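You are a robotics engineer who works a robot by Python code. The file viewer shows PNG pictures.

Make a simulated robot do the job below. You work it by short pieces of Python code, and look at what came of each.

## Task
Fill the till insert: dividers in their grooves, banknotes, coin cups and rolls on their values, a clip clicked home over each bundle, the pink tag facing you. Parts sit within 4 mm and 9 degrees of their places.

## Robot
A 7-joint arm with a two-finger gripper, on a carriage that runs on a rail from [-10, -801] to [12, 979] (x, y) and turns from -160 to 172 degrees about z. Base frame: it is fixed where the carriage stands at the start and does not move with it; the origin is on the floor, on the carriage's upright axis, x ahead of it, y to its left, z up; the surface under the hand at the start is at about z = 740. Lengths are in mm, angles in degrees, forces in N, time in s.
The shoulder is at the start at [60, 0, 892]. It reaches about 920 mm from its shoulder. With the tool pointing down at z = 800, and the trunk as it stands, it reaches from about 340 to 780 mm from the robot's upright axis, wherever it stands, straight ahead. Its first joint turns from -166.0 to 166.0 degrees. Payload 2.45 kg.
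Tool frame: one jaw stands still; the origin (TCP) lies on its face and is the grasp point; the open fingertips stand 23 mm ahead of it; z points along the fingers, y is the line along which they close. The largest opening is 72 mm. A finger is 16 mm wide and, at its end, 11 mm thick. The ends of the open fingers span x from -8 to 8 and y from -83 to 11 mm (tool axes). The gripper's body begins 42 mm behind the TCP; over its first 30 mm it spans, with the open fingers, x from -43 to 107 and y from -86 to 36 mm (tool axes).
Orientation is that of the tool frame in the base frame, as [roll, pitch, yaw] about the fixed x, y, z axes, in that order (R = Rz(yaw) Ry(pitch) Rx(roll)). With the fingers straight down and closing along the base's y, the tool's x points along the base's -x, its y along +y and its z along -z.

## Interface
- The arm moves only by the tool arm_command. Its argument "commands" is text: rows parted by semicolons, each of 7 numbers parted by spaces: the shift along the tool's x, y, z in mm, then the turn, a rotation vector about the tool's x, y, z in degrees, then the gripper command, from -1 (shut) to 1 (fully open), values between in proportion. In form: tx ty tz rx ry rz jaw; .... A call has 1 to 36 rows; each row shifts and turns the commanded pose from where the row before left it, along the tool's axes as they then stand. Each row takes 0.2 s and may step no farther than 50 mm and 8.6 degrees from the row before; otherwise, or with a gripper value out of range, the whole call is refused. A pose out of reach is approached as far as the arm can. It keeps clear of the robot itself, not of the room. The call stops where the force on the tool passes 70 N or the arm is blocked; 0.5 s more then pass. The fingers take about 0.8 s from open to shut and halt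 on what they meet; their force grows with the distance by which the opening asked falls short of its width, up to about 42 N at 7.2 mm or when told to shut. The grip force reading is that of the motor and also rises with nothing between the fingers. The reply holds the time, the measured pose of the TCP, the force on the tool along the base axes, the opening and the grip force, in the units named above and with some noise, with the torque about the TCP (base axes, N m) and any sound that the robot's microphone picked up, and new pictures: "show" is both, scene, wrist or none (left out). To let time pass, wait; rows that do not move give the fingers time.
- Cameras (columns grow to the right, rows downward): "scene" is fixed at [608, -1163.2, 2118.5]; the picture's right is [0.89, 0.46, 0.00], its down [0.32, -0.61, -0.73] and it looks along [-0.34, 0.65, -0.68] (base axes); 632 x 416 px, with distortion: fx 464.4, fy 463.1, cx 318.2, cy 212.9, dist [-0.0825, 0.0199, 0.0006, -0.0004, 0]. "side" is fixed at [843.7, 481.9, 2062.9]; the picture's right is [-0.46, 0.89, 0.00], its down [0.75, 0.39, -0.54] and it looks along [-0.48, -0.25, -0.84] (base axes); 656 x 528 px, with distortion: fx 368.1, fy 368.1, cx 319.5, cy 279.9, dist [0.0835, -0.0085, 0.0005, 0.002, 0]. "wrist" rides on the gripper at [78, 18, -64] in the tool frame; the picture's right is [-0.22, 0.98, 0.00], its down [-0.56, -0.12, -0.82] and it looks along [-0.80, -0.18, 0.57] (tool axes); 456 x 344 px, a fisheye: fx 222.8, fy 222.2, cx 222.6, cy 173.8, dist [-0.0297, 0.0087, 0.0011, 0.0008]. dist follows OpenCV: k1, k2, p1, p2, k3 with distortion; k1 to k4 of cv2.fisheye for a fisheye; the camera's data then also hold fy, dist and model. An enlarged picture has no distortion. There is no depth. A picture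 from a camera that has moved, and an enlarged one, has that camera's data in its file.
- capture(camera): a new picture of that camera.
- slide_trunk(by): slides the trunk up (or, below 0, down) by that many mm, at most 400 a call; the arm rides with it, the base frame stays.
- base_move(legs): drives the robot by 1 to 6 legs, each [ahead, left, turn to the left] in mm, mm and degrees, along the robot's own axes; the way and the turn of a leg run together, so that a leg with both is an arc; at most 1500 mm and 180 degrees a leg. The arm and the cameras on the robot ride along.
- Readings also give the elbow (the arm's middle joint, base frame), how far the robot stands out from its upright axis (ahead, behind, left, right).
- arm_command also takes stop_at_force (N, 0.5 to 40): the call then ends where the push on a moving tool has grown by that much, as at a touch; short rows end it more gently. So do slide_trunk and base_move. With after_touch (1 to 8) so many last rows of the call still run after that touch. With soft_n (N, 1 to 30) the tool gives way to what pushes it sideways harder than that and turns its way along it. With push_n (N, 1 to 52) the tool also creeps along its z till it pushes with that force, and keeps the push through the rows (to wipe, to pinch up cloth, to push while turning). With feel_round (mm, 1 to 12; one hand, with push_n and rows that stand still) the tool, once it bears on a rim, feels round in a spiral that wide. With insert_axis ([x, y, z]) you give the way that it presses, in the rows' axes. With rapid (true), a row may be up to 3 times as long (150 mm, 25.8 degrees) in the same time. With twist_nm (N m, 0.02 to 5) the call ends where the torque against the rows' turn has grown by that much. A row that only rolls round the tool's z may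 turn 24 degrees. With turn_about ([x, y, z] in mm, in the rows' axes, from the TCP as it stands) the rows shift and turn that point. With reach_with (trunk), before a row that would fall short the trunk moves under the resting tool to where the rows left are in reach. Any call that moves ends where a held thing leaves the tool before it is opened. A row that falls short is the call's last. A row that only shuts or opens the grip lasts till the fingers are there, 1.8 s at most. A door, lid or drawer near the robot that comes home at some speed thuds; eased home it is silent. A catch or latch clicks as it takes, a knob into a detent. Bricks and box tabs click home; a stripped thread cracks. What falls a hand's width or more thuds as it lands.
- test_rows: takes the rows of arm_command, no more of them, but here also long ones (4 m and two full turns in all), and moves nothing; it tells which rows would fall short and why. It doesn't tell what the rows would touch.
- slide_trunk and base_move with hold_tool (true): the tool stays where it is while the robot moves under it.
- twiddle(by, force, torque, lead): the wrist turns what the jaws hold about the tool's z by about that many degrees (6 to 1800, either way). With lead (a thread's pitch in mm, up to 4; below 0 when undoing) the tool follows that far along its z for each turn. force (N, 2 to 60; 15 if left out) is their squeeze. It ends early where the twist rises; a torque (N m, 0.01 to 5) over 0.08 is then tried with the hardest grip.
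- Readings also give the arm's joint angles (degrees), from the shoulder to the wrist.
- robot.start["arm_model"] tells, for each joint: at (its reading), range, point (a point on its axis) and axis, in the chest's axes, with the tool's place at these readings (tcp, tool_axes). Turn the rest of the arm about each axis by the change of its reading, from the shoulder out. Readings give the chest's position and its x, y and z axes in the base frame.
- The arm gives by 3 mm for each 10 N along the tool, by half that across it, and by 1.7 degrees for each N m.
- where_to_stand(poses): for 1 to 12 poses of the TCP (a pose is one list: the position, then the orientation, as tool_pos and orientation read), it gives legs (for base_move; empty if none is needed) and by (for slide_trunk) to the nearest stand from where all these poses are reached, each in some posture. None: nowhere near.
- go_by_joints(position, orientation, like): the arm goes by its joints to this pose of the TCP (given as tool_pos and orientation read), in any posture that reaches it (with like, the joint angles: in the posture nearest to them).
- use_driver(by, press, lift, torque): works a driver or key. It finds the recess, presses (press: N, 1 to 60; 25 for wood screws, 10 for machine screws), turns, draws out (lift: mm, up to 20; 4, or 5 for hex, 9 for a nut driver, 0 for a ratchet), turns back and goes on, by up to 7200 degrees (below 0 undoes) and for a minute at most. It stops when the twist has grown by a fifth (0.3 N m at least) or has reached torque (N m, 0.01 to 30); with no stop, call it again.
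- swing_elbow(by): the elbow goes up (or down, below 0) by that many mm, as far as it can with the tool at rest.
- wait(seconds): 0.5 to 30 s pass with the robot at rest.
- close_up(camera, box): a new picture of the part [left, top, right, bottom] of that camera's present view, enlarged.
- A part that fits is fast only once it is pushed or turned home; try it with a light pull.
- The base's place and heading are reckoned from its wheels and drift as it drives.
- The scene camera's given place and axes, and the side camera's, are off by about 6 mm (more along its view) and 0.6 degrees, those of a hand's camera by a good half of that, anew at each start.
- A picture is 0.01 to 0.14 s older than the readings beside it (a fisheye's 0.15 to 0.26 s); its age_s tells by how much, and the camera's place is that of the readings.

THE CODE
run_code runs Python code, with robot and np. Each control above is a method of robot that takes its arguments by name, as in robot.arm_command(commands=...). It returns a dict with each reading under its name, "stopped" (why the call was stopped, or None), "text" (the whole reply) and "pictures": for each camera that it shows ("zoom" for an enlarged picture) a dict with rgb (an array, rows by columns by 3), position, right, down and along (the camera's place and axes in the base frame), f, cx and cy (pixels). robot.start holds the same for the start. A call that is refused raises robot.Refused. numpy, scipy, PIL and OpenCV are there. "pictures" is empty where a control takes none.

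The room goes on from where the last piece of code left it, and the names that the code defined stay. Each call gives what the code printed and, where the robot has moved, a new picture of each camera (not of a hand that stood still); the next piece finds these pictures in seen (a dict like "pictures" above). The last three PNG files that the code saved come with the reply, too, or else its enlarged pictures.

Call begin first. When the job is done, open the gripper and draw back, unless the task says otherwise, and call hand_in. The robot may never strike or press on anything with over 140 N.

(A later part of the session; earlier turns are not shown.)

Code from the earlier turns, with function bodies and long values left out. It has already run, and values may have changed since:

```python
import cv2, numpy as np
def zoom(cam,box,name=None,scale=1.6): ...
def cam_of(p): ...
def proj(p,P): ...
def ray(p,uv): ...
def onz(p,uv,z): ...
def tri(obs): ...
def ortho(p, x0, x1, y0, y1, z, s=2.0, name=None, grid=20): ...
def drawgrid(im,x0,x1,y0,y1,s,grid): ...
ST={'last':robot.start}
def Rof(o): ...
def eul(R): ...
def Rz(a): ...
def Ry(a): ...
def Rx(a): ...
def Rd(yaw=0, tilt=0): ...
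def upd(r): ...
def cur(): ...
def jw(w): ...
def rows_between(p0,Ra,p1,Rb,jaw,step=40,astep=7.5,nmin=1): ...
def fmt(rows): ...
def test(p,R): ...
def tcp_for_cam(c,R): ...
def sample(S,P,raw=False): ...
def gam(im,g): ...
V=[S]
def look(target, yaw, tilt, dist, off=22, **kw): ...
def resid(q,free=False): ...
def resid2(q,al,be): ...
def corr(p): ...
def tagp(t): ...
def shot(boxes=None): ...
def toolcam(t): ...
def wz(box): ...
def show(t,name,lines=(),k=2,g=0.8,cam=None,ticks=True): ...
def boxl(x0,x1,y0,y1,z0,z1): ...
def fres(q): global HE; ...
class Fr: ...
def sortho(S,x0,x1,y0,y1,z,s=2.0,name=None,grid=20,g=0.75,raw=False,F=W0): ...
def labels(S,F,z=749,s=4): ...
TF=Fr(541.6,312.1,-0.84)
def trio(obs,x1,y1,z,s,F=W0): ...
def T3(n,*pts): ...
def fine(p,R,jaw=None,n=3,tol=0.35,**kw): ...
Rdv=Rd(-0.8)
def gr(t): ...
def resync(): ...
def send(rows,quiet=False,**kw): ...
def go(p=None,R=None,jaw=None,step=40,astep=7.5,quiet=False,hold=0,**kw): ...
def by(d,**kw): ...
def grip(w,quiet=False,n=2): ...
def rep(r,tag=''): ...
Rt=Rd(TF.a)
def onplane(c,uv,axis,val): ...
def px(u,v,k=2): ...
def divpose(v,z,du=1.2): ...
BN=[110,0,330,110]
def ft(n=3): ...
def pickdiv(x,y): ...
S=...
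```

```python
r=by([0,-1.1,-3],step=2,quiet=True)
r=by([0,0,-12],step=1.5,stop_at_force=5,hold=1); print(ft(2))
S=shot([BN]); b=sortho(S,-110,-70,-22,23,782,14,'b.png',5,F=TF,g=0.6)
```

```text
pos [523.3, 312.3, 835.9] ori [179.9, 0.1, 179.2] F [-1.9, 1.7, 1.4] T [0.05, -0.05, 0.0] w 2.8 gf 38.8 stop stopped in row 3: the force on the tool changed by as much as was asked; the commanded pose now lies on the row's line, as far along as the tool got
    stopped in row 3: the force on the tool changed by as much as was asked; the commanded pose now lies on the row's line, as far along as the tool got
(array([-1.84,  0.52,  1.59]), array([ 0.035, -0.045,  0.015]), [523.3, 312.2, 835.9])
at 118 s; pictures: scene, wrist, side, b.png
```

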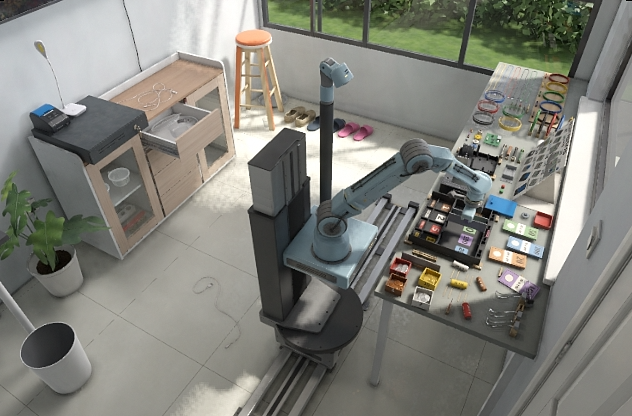

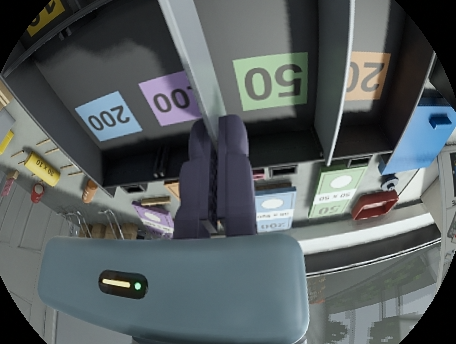

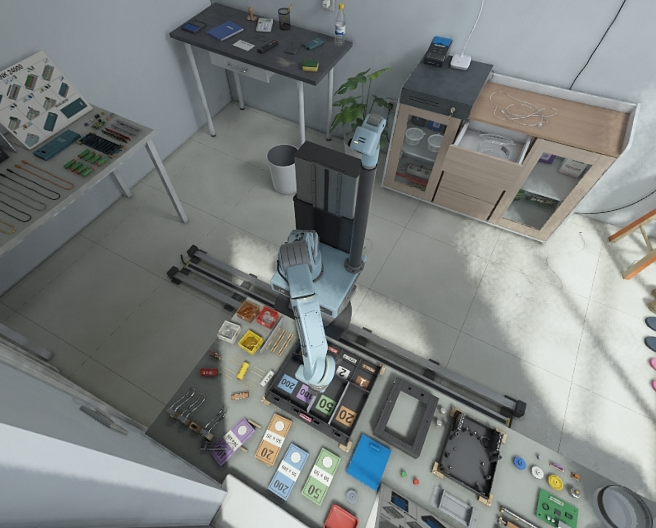

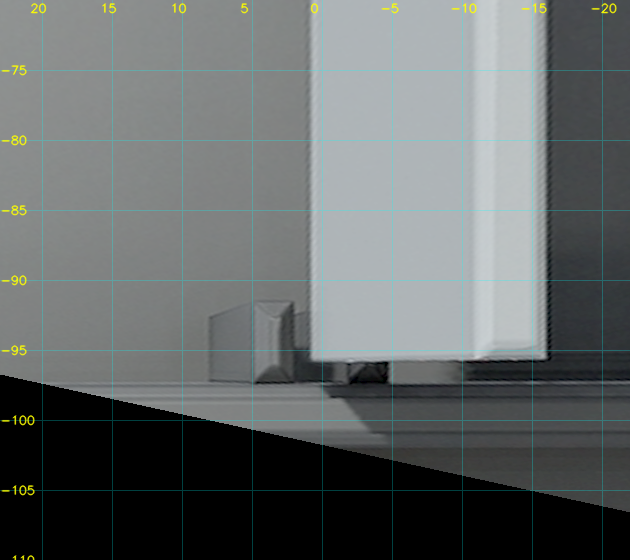

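```python
r=by([-1.4,0,0],quiet=True)
r=by([0,0,-9],step=1.5,stop_at_force=6,hold=1); print(ft(2))
if not r['stopped']:
    r=by([-0.3,0,-36],step=3,stop_at_force=8); print(ft(2))
S=shot([BN]); b=sortho(S,-110,-70,-22,23,782,14,'b.png',5,F=TF,g=0.6)
```

```text
pos [522.3, 314.2, 825.8] ori [180.0, 0.0, 179.2] F [0.3, -0.8, -0.2] T [-0.04, -0.02, 0.01] w 2.8 gf 38.5 stop None
(array([ 0.  , -0.02, -0.18]), array([ 0.03 , -0.005, -0.035]), [522.3, 314.2, 825.7])
 pos [520.8, 313.6, 799.2] ori [180.0, -0.1, 179.2] F [-0.4, -0.6, 0.8] T [-0.02, 0.06, 0.02] w 2.8 gf 38.6 stop stopped in row 13: the force on the tool changed by as much as was asked; the commanded pose now lies on the row's line, as far along as the tool got
    stopped in row 13: the force on the tool changed by as much as was asked; the commanded pose now lies on the row's line, as far along as the tool got
(array([0.34, 0.42, 0.42]), array([0.005, 0.05 , 0.005]), [520.8, 313.6, 799.3])
at 125 s; pictures: scene, wrist, side, b.png
```

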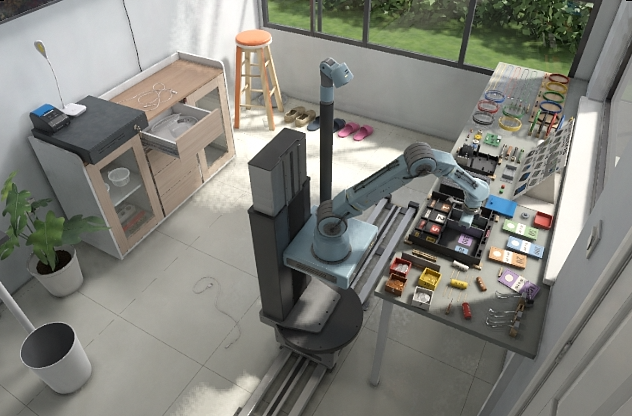

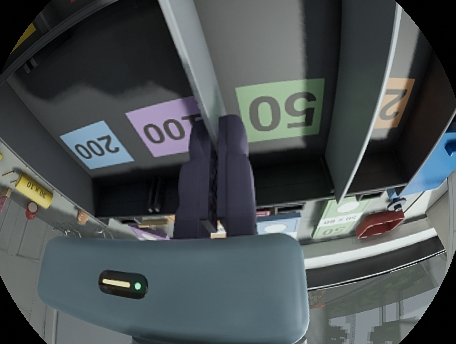

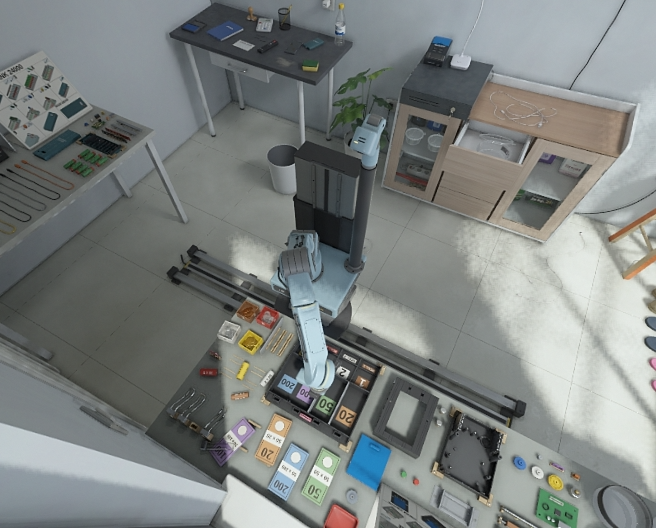

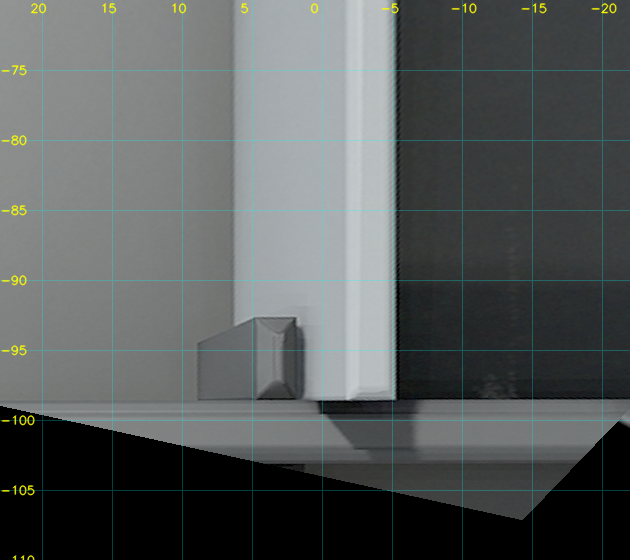

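```python
grip(12,n=3); by([0,2.5,0],quiet=True); by([0,0,70],step=15)
if pickdiv(416.4,55.8):
    go(divpose(-77,880,0),Rt,quiet=True)
    r=go(divpose(-77,839,-1.0),Rt,step=6,hold=2)
    S=shot([BN]); b=sortho(S,-110,-70,-99,-54,782,14,'b.png',5,F=TF,g=0.6)
```

```text
pos [520.8, 314.1, 799.3] ori [179.9, -0.1, 179.2] F [0.34, 1.19, 0.4] T [0.04, 0.02, 0.0] w 11.7 gf 0.0 stop None
 pos [521.4, 316.3, 870.2] ori [180.0, -0.1, 179.2] F [0.1, -0.4, 0.1] T [0.02, 0.01, 0.0] w 11.7 gf 0.1 stop None
 pos [416.2, 57.2, 791.7] ori [179.8, 0.1, 179.2] F [-0.15, 0.1, -0.14] T [-0.01, 0.0, 0.0] w 11.7 gf 0.0 stop None
 pos [416.4, 56.5, 792.1] ori [-179.8, 0.1, 179.2] F [-0.12, -3.37, -0.23] T [-0.18, 0.04, 0.02] w 3.3 gf 38.6 stop None
 pos [415.9, 57.7, 817.0] ori [179.8, 0.0, 179.2] F [0.5, 0.1, -0.3] T [0.0, -0.01, 0.01] w 2.8 gf 38.7 stop None
 pos [521.3, 236.4, 840.1] ori [179.8, 0.0, 179.1] F [0.23, 0.35, -0.38] T [0.02, -0.01, 0.0] w 2.8 gf 38.6 stop None
at 141 s; pictures: scene, wrist, side, b.png
```

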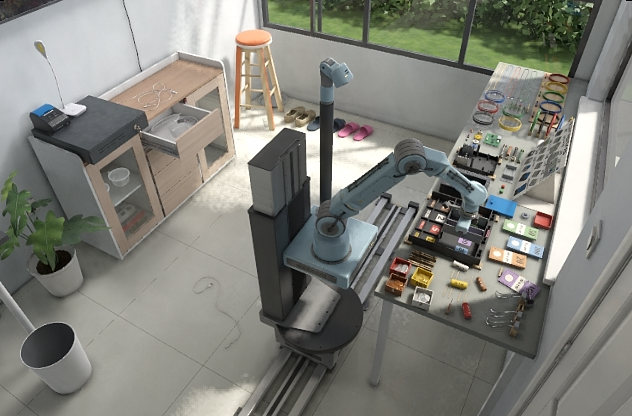

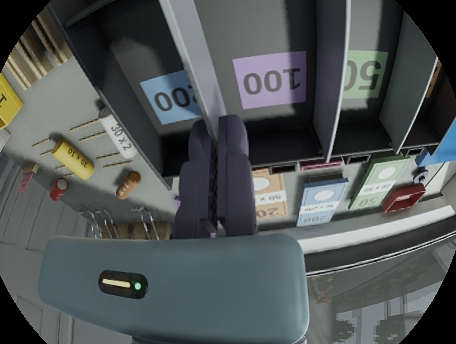

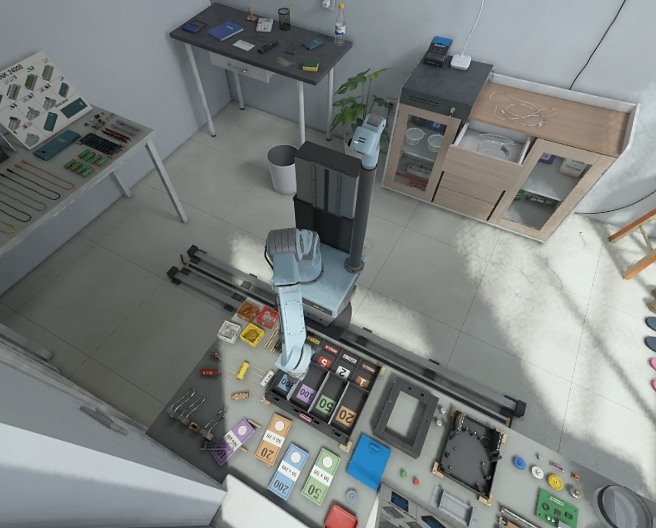

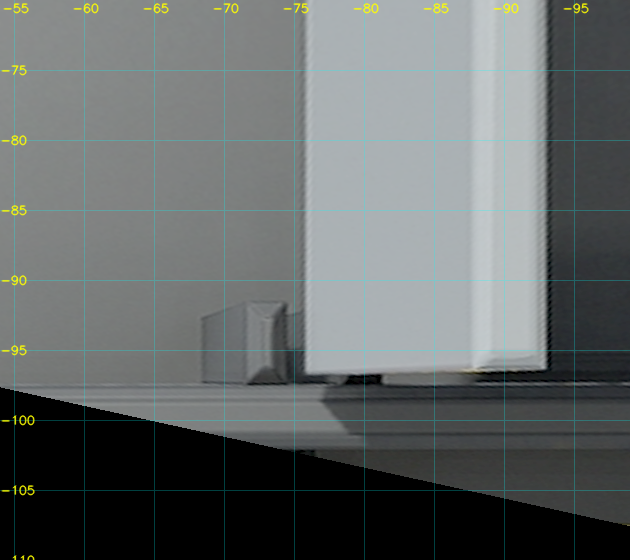

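```python
r=by([0,0,-14],step=1.5,stop_at_force=6,hold=1); print(ft(2))
if not r['stopped']:
    r=by([0,0,-34],step=3,stop_at_force=8); print(ft(2))
S=shot([BN]); b=sortho(S,-110,-70,-99,-54,782,14,'b.png',5,F=TF,g=0.6)
```

```text
pos [520.5, 235.4, 825.7] ori [179.8, 0.1, 179.2] F [0.8, 0.9, -0.4] T [0.01, 0.0, 0.02] w 2.8 gf 39.0 stop None
(array([ 0.3 ,  0.48, -0.53]), array([0.02 , 0.015, 0.065]), [520.5, 235.4, 825.7])
 pos [522.5, 237.4, 800.6] ori [179.8, 0.2, 179.2] F [1.2, -0.3, 0.2] T [0.01, -0.1, 0.01] w 2.8 gf 38.5 stop stopped in row 12: the force on the tool changed by as much as was asked; the commanded pose now lies on the row's line, as far along as the tool got
    stopped in row 12: the force on the tool changed by as much as was asked; the commanded pose now lies on the row's line, as far along as the tool got
(array([ 2.72,  1.17, -0.02]), array([ 0.055, -0.095,  0.025]), [522.5, 237.3, 800.6])
at 148 s; pictures: scene, wrist, side, b.png
```

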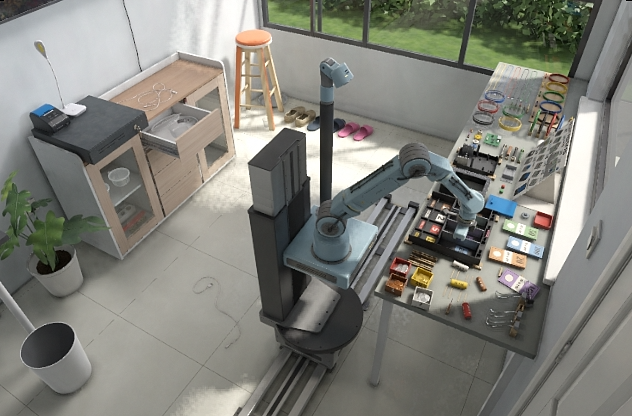

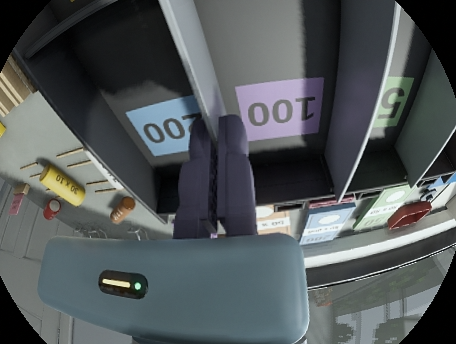

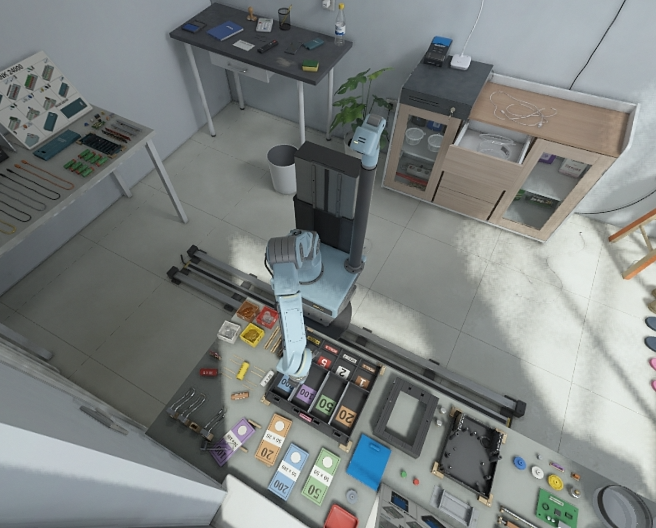

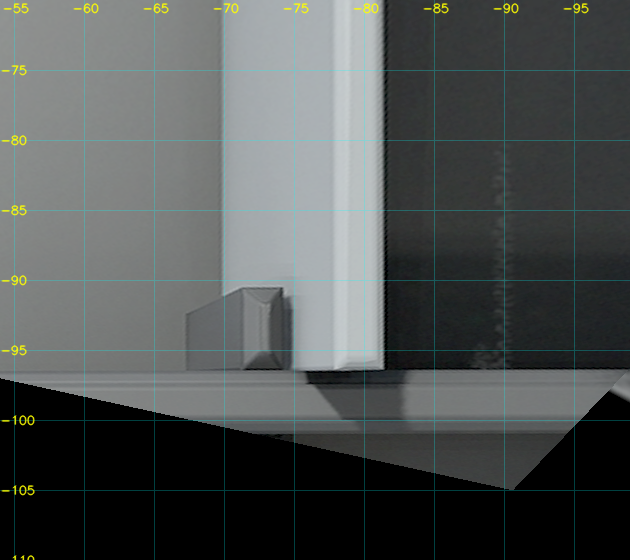

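```python
grip(12,n=3); by([0,2.5,0],quiet=True); by([0,0,90],step=15,quiet=True)
p,R=look([530,310,770],0,-20,230,26); go(p,R,jaw=1,hold=2)
S=shot(); sortho(S,-115,90,-170,170,790,3.5,'a.png',0,F=TF,g=0.65)
B=[]
for yaw,tilt,dist,tg in [(0,10,240,[740,340,760]),(50,8,240,[740,330,760]),(-40,15,250,[730,320,760])]:
    p,R=look(tg,yaw,tilt,dist,24); print(p.round()); test(p,R)
```

```text
pos [520.3, 236.2, 800.0] ori [179.7, 0.3, 179.2] F [2.04, 2.18, 0.45] T [0.03, -0.07, 0.04] w 11.6 gf 0.0 stop None
 pos [548.0, 316.6, 907.0] ori [-179.8, -20.3, 179.6] F [0.12, 0.3, 0.81] T [0.0, 0.04, -0.03] w 71.7 gf 0.1 stop None
[673. 350. 892.]
every row is in reach
[692. 289. 894.]
every row is in reach
[672. 383. 892.]
every row is in reach
at 152 s; pictures: scene, wrist, side, a.png
```

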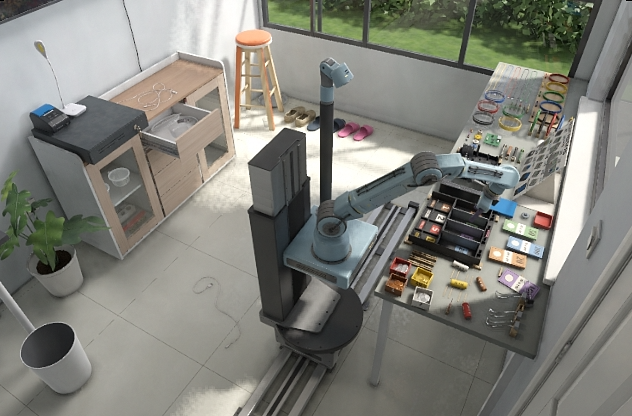

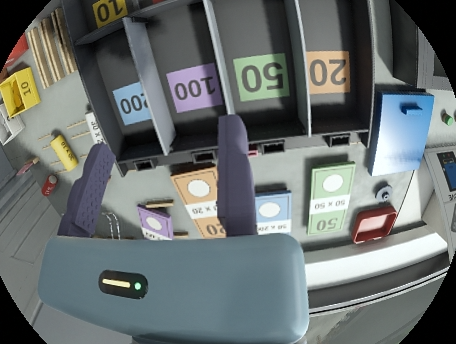

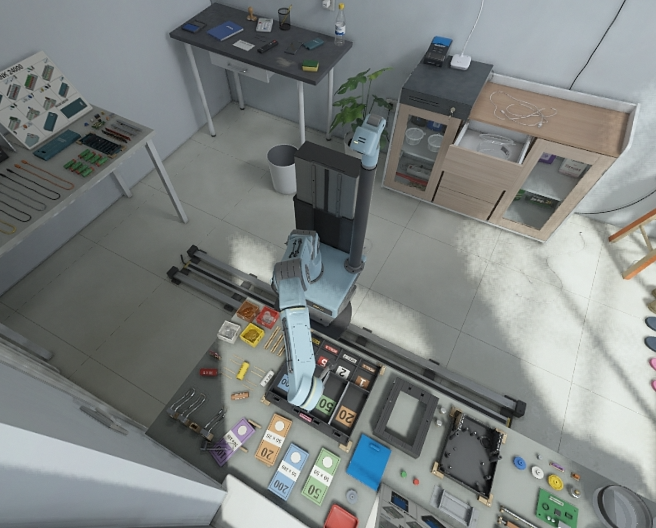

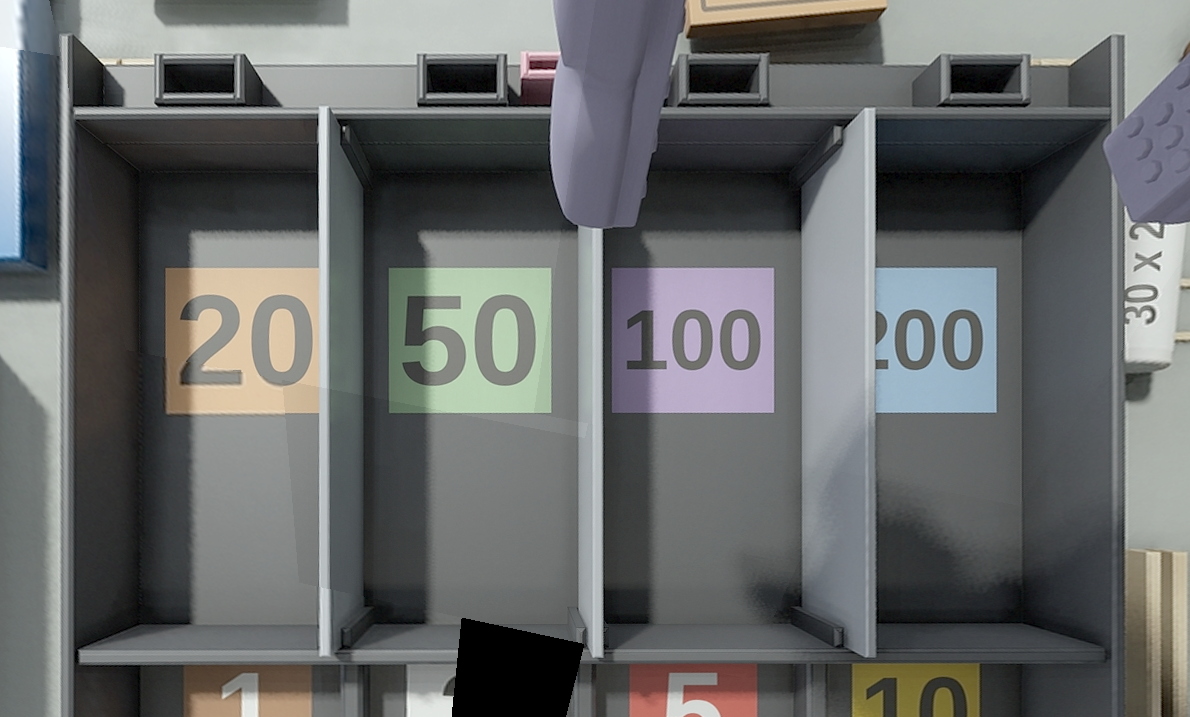

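```python
for yaw,tilt,dist,tg in [(0,10,240,[740,340,760]),(50,8,240,[740,330,760]),(-40,15,250,[730,320,760])]:
    p,R=look(tg,yaw,tilt,dist,24); r=go(p,R,hold=3); B.append(shot())
for i,n in enumerate('abc'): sortho(B[i],620,880,170,500,760,3.5,n+'.png',10,g=0.9)
```

```text
pos [672.7, 348.1, 891.3] ori [-179.7, 9.6, 179.8] F [0.41, 0.2, -0.14] T [-0.03, 0.01, -0.02] w 71.7 gf 0.1 stop None
 pos [690.6, 288.4, 892.4] ori [-179.9, 7.7, -130.2] F [0.21, -0.26, 0.18] T [0.0, -0.03, -0.01] w 71.7 gf 0.1 stop None
 pos [671.4, 382.2, 893.5] ori [179.7, 15.2, 140.1] F [-0.11, -0.19, 0.34] T [-0.01, 0.01, -0.02] w 71.7 gf 0.1 stop None
at 159 s; pictures: scene, wrist, side, a.png, b.png, c.png
```

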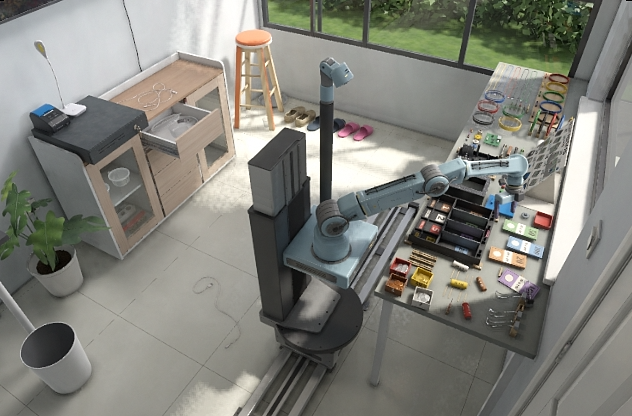

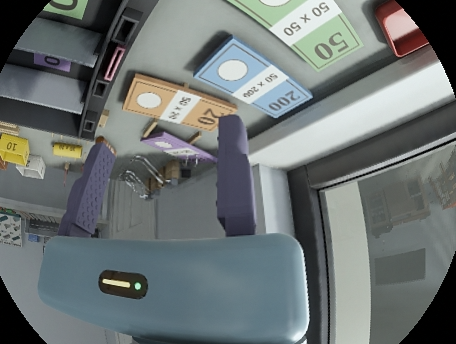

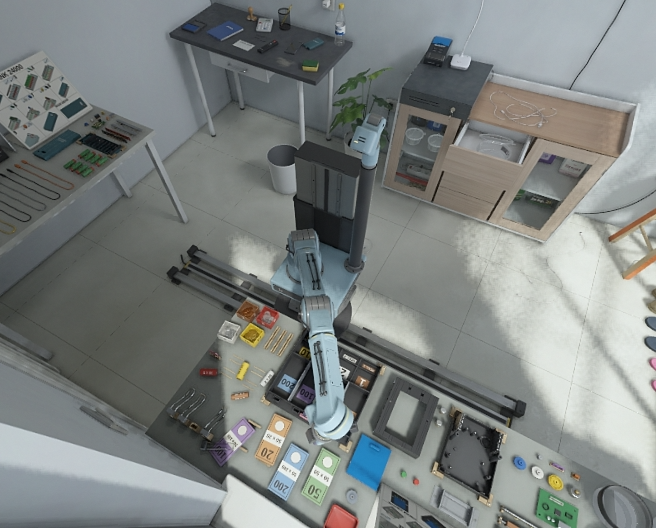

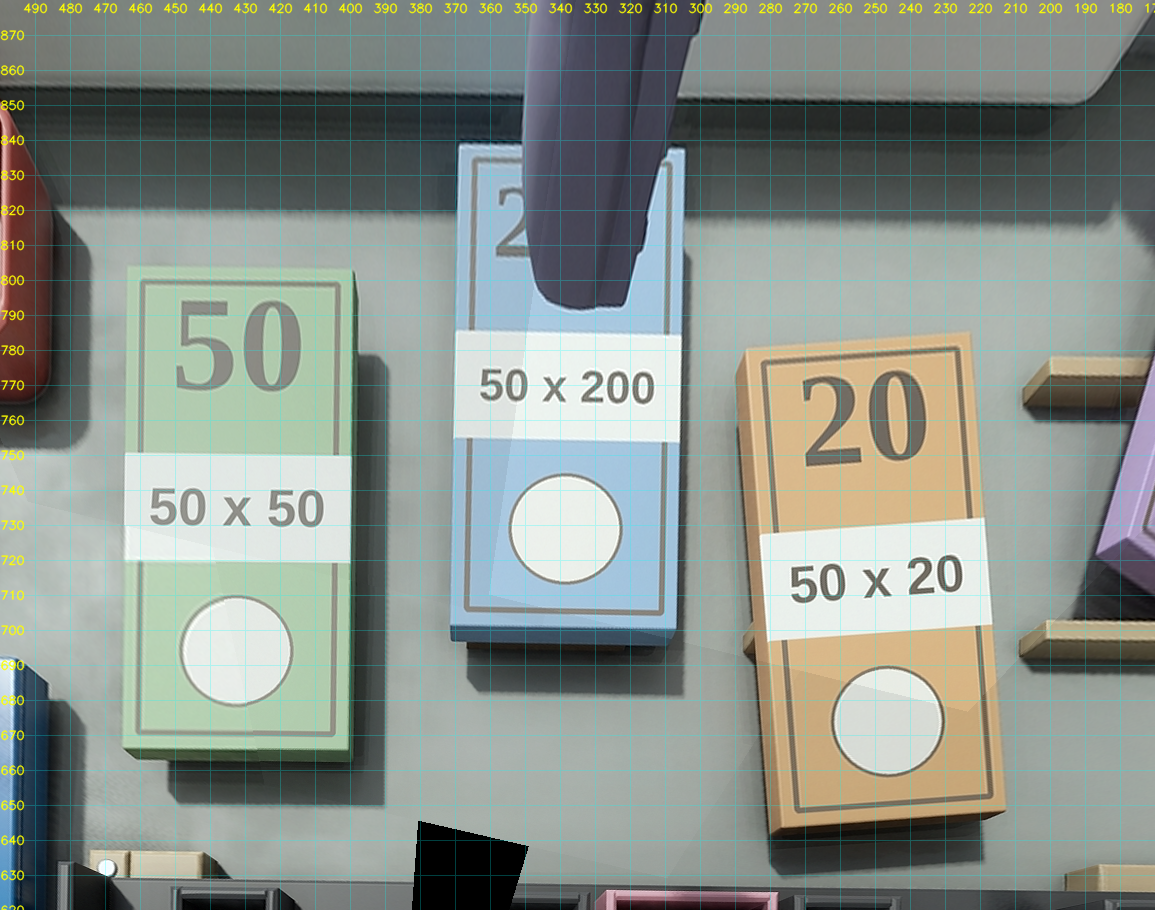

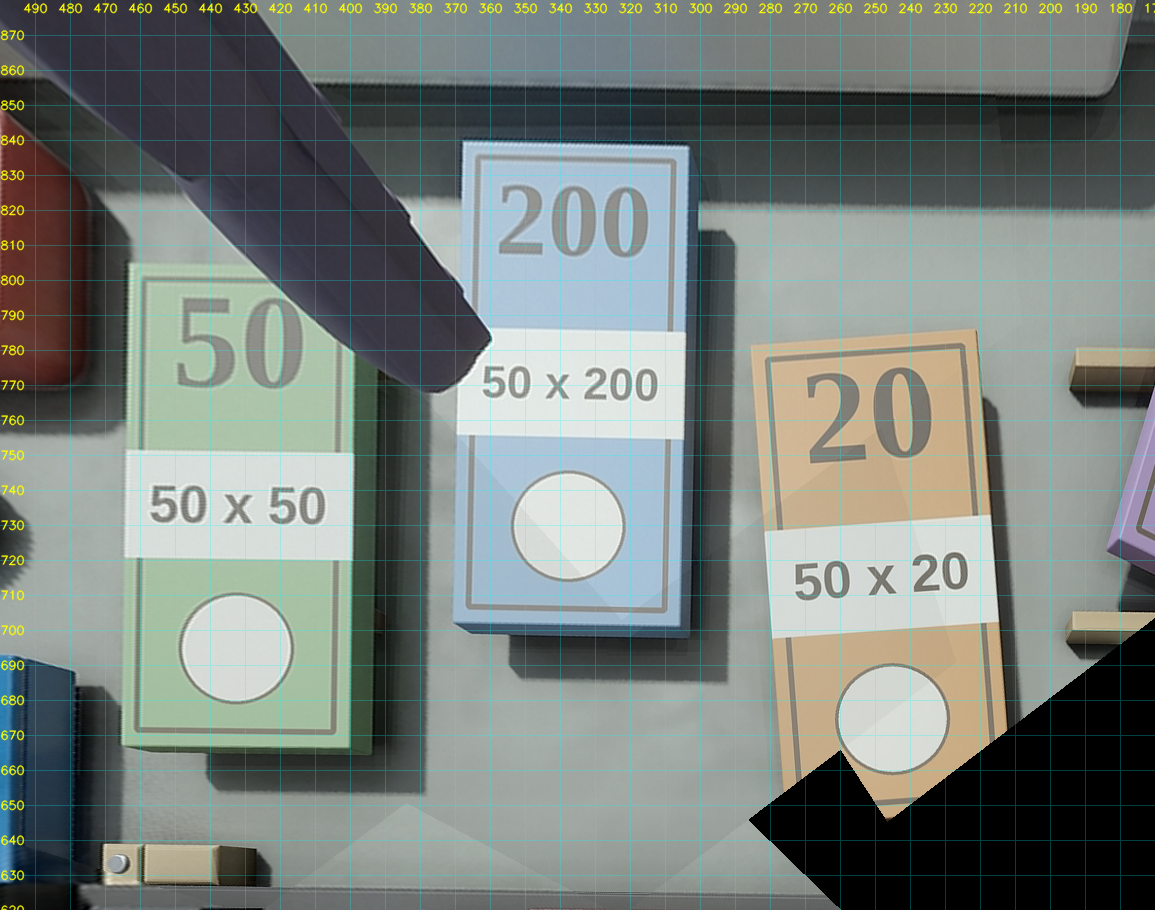

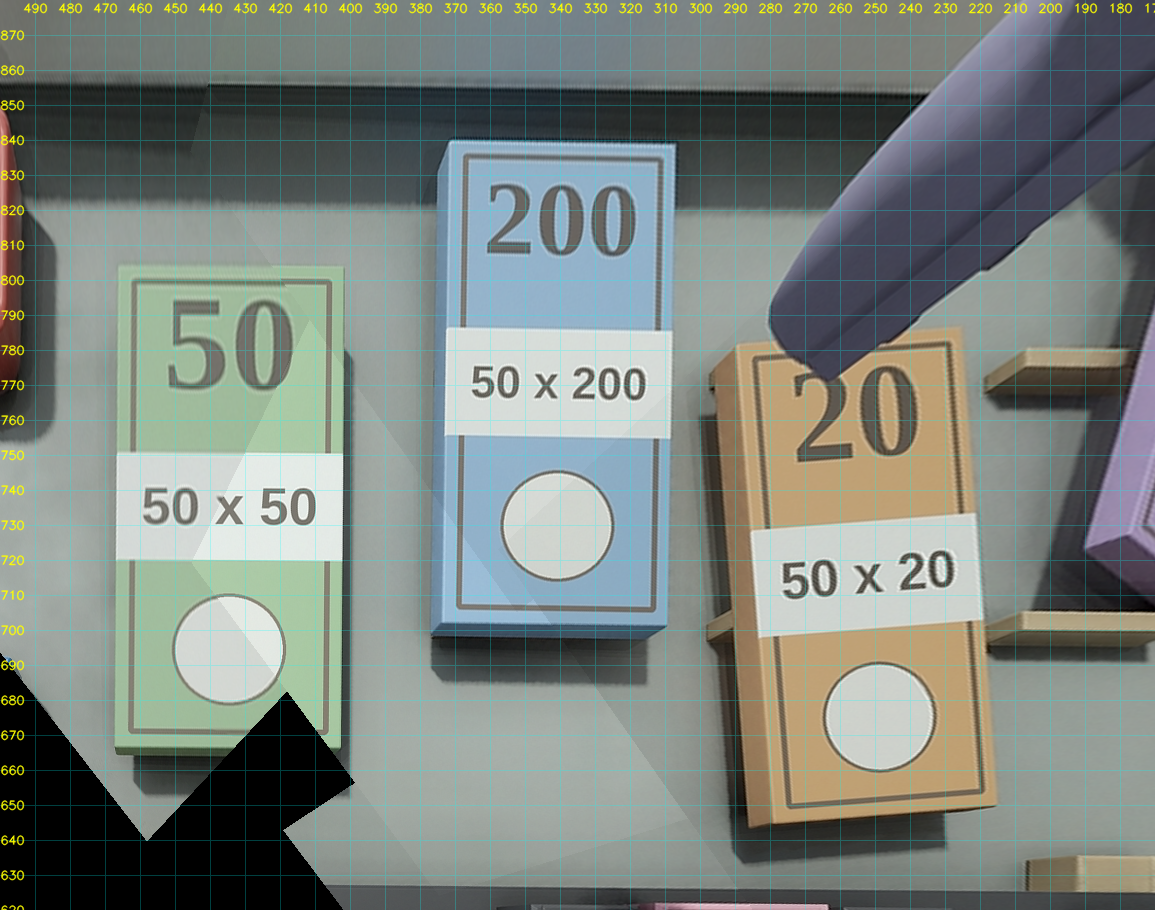

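```python
def T3(n,*pts):
    X,e=trio([(S,p) for S,p in zip(B,pts) if p],880,500,760,3.5); print(n,X,e); return X
g=[T3('50 BL',(128,266),(128,263),(118,265)),T3('50 BR',(353,269),None,(344,266)),T3('50 FR',(349,750),(351,748),(341,748)),T3('50 FL',(122,748),(121,745),(114,746))]
b=[T3('200 BL',(458,143),(463,141),(449,141)),T3('200 BR',(685,148),(689,145),(676,144)),T3('200 FR',(676,629),(681,627),(667,626)),T3('200 FL',(450,625),(453,624),(439,622))]
o=[T3('20 BL',(747,349),(751,345),(736,344)),T3('20 BR',(970,332),(976,329),(961,327)),T3('20 FR',(1006,811),None,(997,806)),T3('20 FL',(779,828),None,(771,823))]
T3('200 FL bot',(451,641),(463,633),(431,636)); T3('200 FR bot',(673,645),(689,638),(651,638));T3('50 FR bot',(353,762),(372,754),None)
for n,c in (('50',g),('200',b),('20',o)):
    c=np.array(c); d=(c[0]+c[1]-c[2]-c[3])/2; print(n,c.mean(0),np.linalg.norm(d),np.degrees(np.arctan2(d[1],d[0])),np.linalg.norm(c[0]+c[3]-c[1]-c[2])/2)
```

```text
50 BL [807.2 465.9 757.5] [1.  0.5 0.6]
50 BR [809.7 400.1 754.7] [0.1 0.1]
50 FR [666.9 401.4 757.6] [0.7 0.4 0.4]
50 FL [667.5 467.2 758. ] [0.8 0.5 0.4]
200 BL [843.7 369.8 756.8] [0.6 0.3 0.4]
200 BR [842.2 304.  757. ] [0.8 0.3 0.6]
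200 FR [702.4 306.4 756.9] [0.6 0.3 0.5]
200 FL [703.5 372.5 756.9] [1.  0.6 0.7]
20 BL [784.5 286.  756.6] [1.  0.4 0.7]
20 BR [789.4 220.6 756.5] [0.7 0.3 0.6]
20 FR [650.7 207.4 754.2] [0.3 0.3]
20 FL [645.5 274.7 754.9] [0.4 0.4]
200 FL bot [702.1 372.5 752.2] [1.2 0.7 0.7]
200 FR bot [701.6 305.9 751.1] [1.2 0.5 0.9]
50 FR bot [666.2 400.8 751.6] [0.3 0.3]
50 [737.825 433.65  756.95 ] 141.26621145907473 -0.5273091001772917 65.8263055320591
200 [772.95  338.175 756.9  ] 140.02322128847064 -1.0434863127371976 65.96288729278001
20 [717.525 247.175 755.55 ] 139.4036764221088 5.041848925470663 66.54310632965672
at 159 s; pictures: none, as the robot has not moved
```

```python
BUN={'50':(737.6,433.7,-0.5),'200':(772.9,338.2,-1.0),'20':(717.5,247.2,5.05)}
go([520,200,950],Rd(0,-5),quiet=True)
r=upd(robot.base_move(legs=[[3,250,0]])); print(r['text']); resync()
```

```text
time_s: 163.2
tool_pos: [522.1, 453.0, 949.9]
orientation: [180.0, -5.1, 179.8]
contact_force: [1.3, 1.5, 0.2]
ft_torque: [-0.04, -0.03, -0.03]
gripper_width: 71.7
gripper_force: 0.0
joint angles: [-11.7, 26.1, 16.0, 91.2, -28.1, 80.5, 5.6]
elbow: [270.6, 305.7, 1238.4]
trunk travel left (down, up): [-375.0, 215.0]
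robot x, y, heading: [6.1, 252.7, -0.1]
stands out: [587.0, 228.0, 937.0, 1265.0]
chest position: [3.0, 254.1, 892.8]
chest axes: [[1.0, -0.0015, 0.0002], [0.0015, 1.0, -0.0007], [-0.0002, 0.0007, 1.0]]
at 163 s; pictures: scene, wrist, side
```

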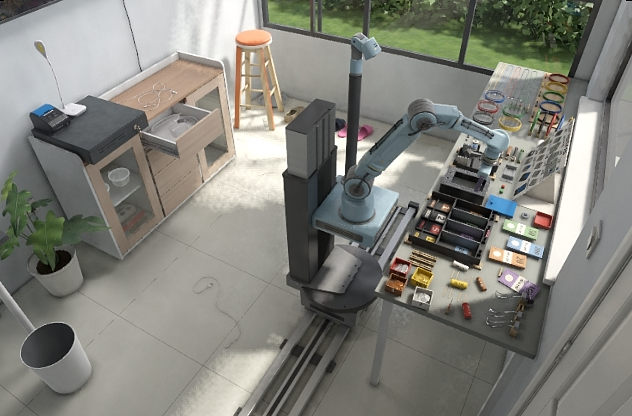

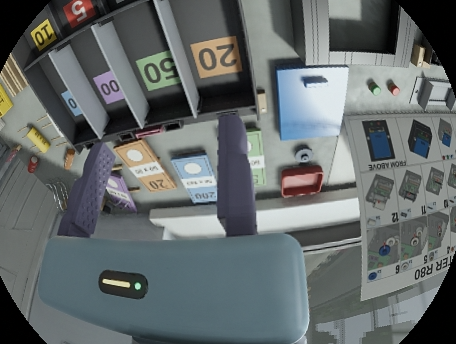

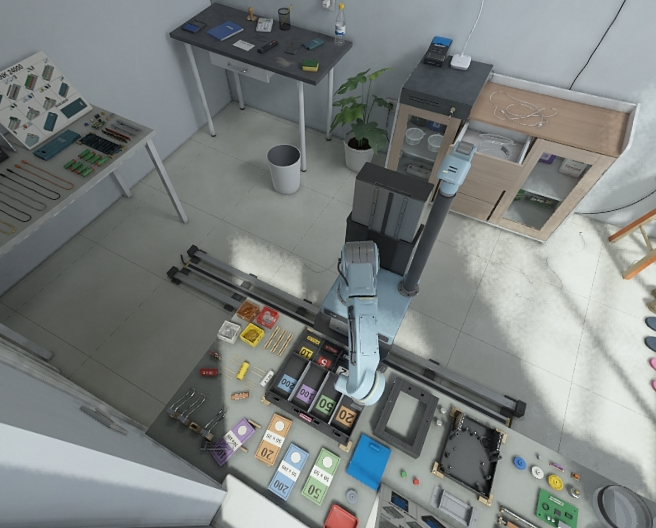

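```python
TF0=Fr(541.6,312.3,-0.84)
def gray(im): return cv2.cvtColor(im,cv2.COLOR_RGB2GRAY).astype(np.float32)
def match(Sref,Fref,S,F,u,v,z,hu=15,hv=15,m=8,s=4):
    T=gray(sortho(Sref,u-hu,u+hu,v-hv,v+hv,z,s,None,0,F=Fref)); I=gray(sortho(S,u-hu-m,u+hu+m,v-hv-m,v+hv+m,z,s,None,0,F=F))
    c=cv2.matchTemplate(I,T,cv2.TM_CCOEFF_NORMED); _,mx,_,(a,b)=cv2.minMaxLoc(c)
    if not(0<a<c.shape[1]-1 and 0<b<c.shape[0]-1): return None,0
    da=0.5*(c[b,a-1]-c[b,a+1])/(c[b,a-1]-2*c[b,a]+c[b,a+1]); db=0.5*(c[b-1,a]-c[b+1,a])/(c[b-1,a]-2*c[b,a]+c[b+1,a])
    return np.array([m-(b+db)/s,m-(a+da)/s]),mx
LAND=[(V[6],0,v,749,17,17) for v in (115.5,38.5,-38.5,-115.5)]+[(V[0],-128,v,749,15,15) for v in (115.5,38.5,-38.5,-115.5)]
def register(Ss,F,land=None,thr=0.8,m=8):
    A=[];b=[]
    for S in Ss:
        for Sr,u,v,z,hu,hv in (land or LAND):
            d,q=match(Sr,TF0,S,F,u,v,z,hu,hv,m)
            if q>thr: A+=[[1,0,-v],[0,1,u]]; b+=list(d); print((u,v),d.round(1),round(q,2),end=' ; ')
        print()
    A=np.array(A,float);b=np.array(b); x=np.linalg.lstsq(A,b,rcond=None)[0]
    o=F.w([x[0],x[1],0]); print('fit',x[:2].round(2),np.degrees(x[2]).round(2),'rms',(A@x-b).std().round(2))
    return Fr(o[0],o[1],F.a+np.degrees(x[2]))
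Ss=[]
for tg,yaw,tilt in [([480,310,749],0,-15),([480,330,749],-25,-12)]:
    p,R=look(tg,yaw,tilt,260,26); go(p,R,hold=3,quiet=True); Ss.append(shot())
TF=register(Ss,TF); print(TF.o,TF.a)
```

```text
(0, 115.5) [1.3 0.8] 0.99 ; (0, 38.5) [1.2 0.6] 0.83 ; (0, -38.5) [1.  0.7] 0.88 ; (0, -115.5) [0.9 1. ] 0.89 ; (-128, 115.5) [ 1.1 -0.1] 0.99 ; (-128, 38.5) [1.3 0.1] 0.99 ; (-128, -38.5) [1.2 0.2] 0.99 ; (-128, -115.5) [1.3 0. ] 0.86 ; 
(0, 115.5) [0.6 1.6] 0.97 ; (0, 38.5) [0.7 1.3] 0.88 ; (-128, 38.5) [0.5 0.6] 1.0 ; (-128, -38.5) [0.7 0.5] 0.99 ; (-128, -115.5) [0.9 0.3] 0.87 ; 
fit [0.99 0.75] 0.14 rms 0.35
[542.59678909 312.83469949   0.        ] -0.6985170369136928
at 166 s; pictures: scene, wrist, side, 381_zoom.png, 382_zoom.png, 383_zoom.png
```

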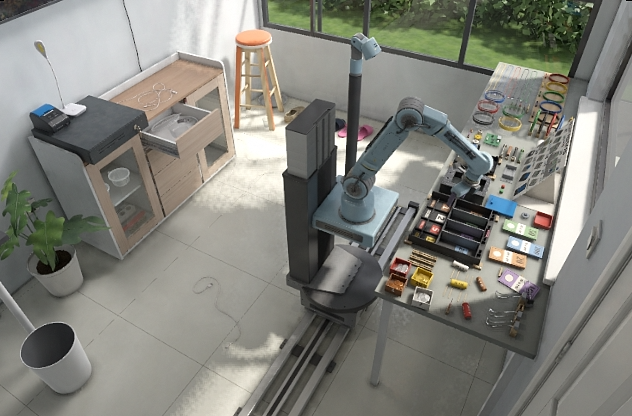

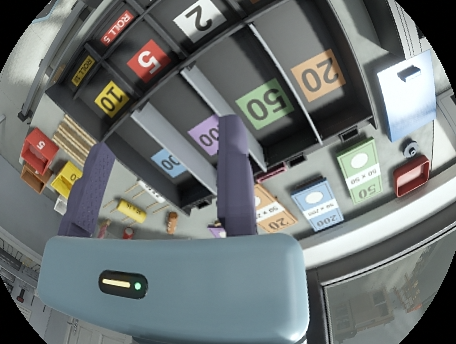

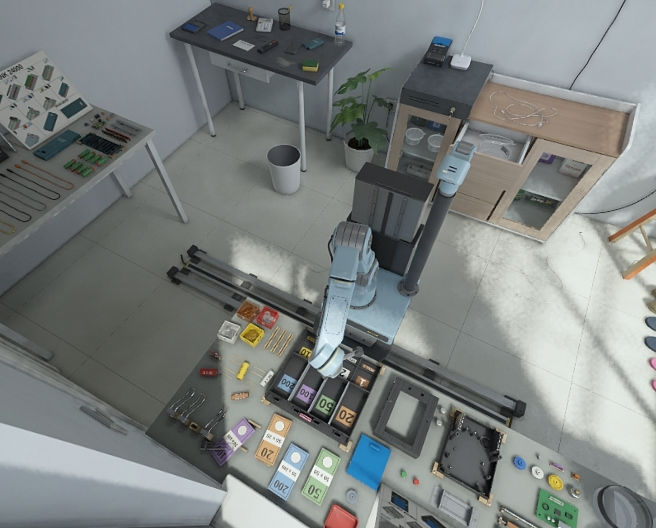

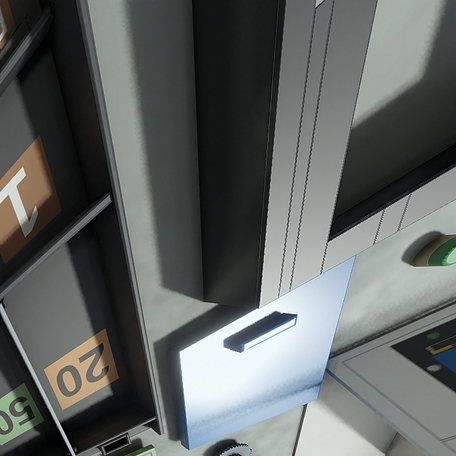

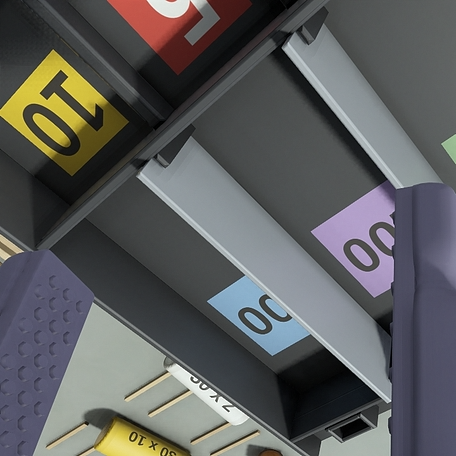

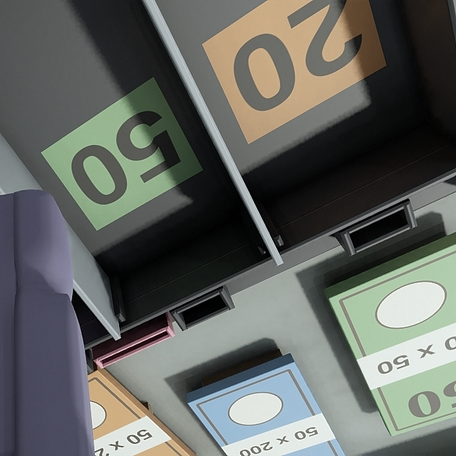

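```python
def old2new(P): return TF.w(TF0.l(P))
def bframe(n):
    x,y,a=BUN[n]; p=old2new([x,y,757]); return p,Rz(a+TF.a-TF0.a)
GT=5
def bgrip(pb,Rb,gap=3,dz=0,xg=-58,tip=-8):
    R=Rb@Rd(0,GT); tipP=pb+Rb@np.array([xg,33+gap,tip]); return tipP-R@np.array([0,0,23.])+[0,0,dz],R
def boutline(pb,Rb): return [[pb+Rb@np.array(q) for q in L] for L in boxl(-70,70,-33,33,-7,0)]
pb,Rb=bframe('50')
p,R=bgrip(pb,Rb,dz=110); go(p,R,jaw=1,quiet=True)
p,R=bgrip(pb,Rb,dz=22); r=go(p,R,step=15,hold=2)
S=shot([[60,70,280,250]]); show(S['tiles'][0],'a.png',boutline(pb,Rb)[1:2])
sortho(S,650,760,380,490,757,8,'b.png',10,g=0.9); print(pb,ST['p'])
```

```text
pos [678.7, 468.5, 792.6] ori [-179.9, 4.8, 179.8] F [0.54, -0.11, -0.32] T [-0.03, 0.0, -0.02] w 71.7 gf 0.0 stop None
[738.29641352 434.71832021 757.        ] [678.5727873  470.31515588 793.51873464]
at 170 s; pictures: scene, wrist, side, a.png, b.png
```

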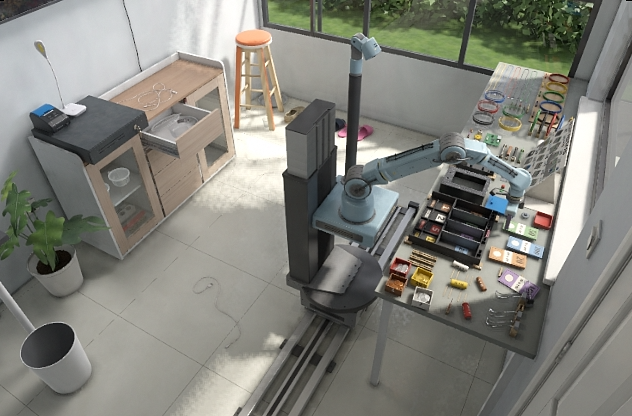

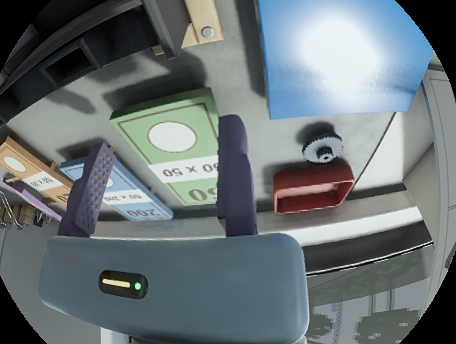

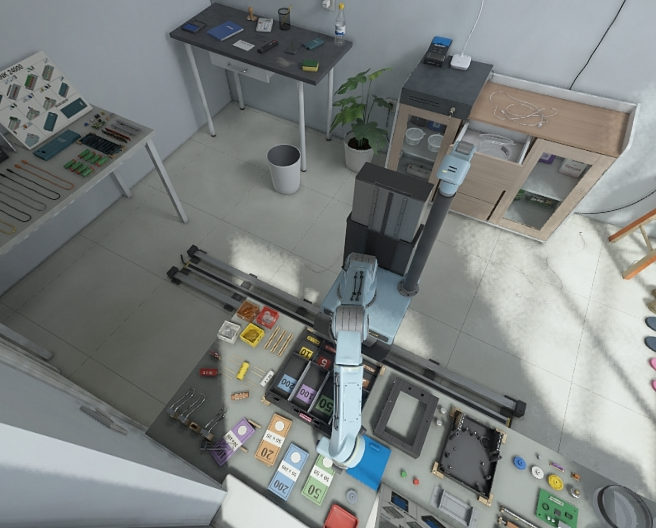

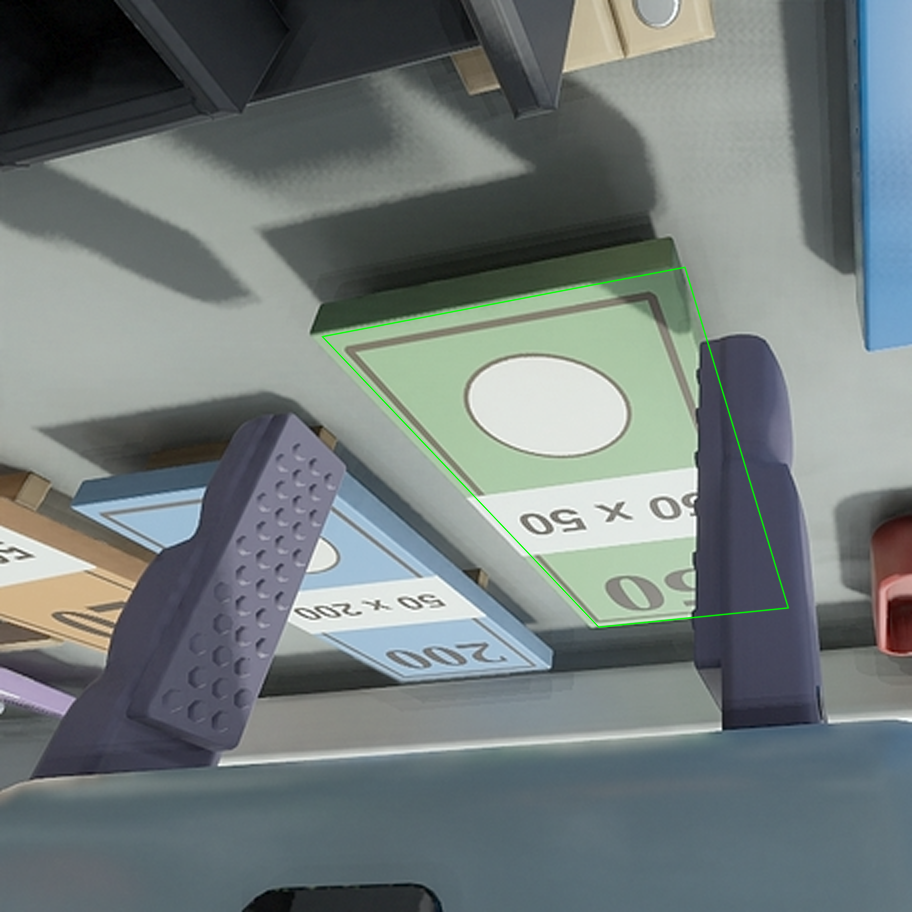

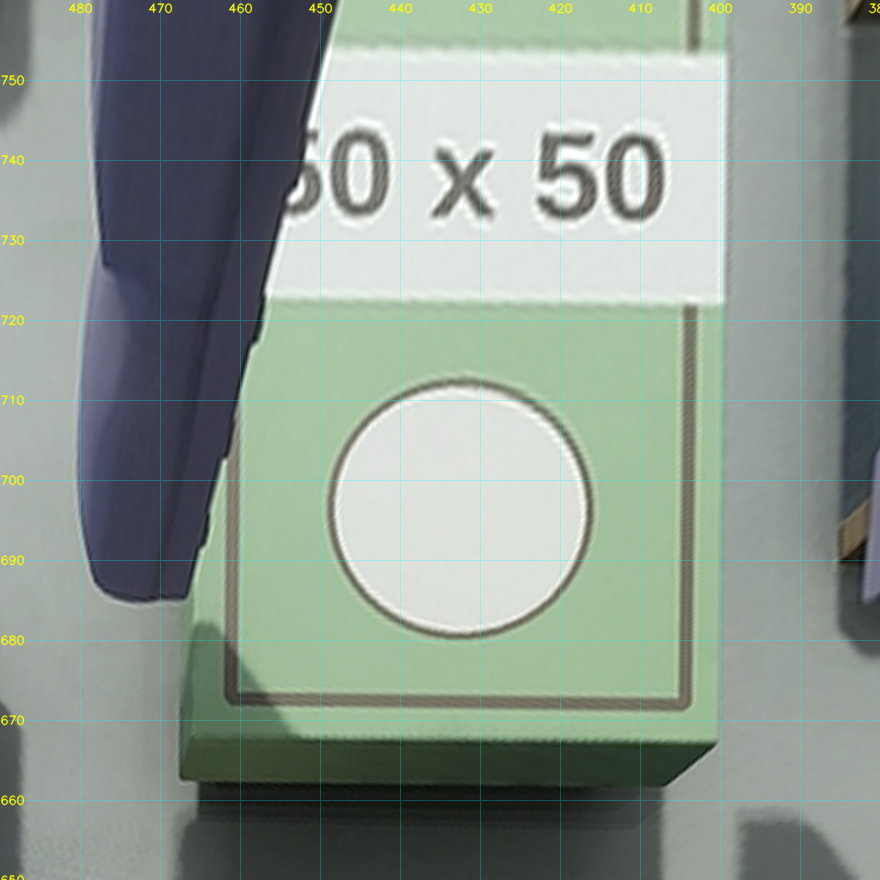

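```python
p,R=bgrip(pb,Rb); r=go(p,R,step=4,stop_at_force=4,hold=1)
if not r['stopped']:
    by([0,-2,0],quiet=True); r=grip(59,n=3)
    pg,Rg=cur()
    r=by([0,0,20],step=5,hold=2,stop_at_force=8); print(ft(2))
S=shot([[60,70,280,250]]); show(S['tiles'][0],'a.png')
```

```text
pos [679.0, 472.1, 772.4] ori [-179.9, 4.8, 179.8] F [0.0, -0.1, -0.4] T [-0.01, -0.02, -0.01] w 71.7 gf 0.1 stop None
 pos [678.3, 469.9, 772.0] ori [179.9, 5.2, 179.8] F [-0.19, -0.08, -0.05] T [-0.01, 0.0, -0.04] w 65.1 gf 32.5 stop None
 pos [680.1, 468.8, 792.9] ori [179.8, 5.2, 179.8] F [-0.26, -0.19, 0.09] T [0.01, 0.01, -0.01] w 65.1 gf 33.1 stop None
(array([-0.16, -0.16, -0.64]), array([0.04, 0.02, 0.01]), [680.0, 468.8, 792.8])
at 176 s; pictures: scene, wrist, side, a.png
```

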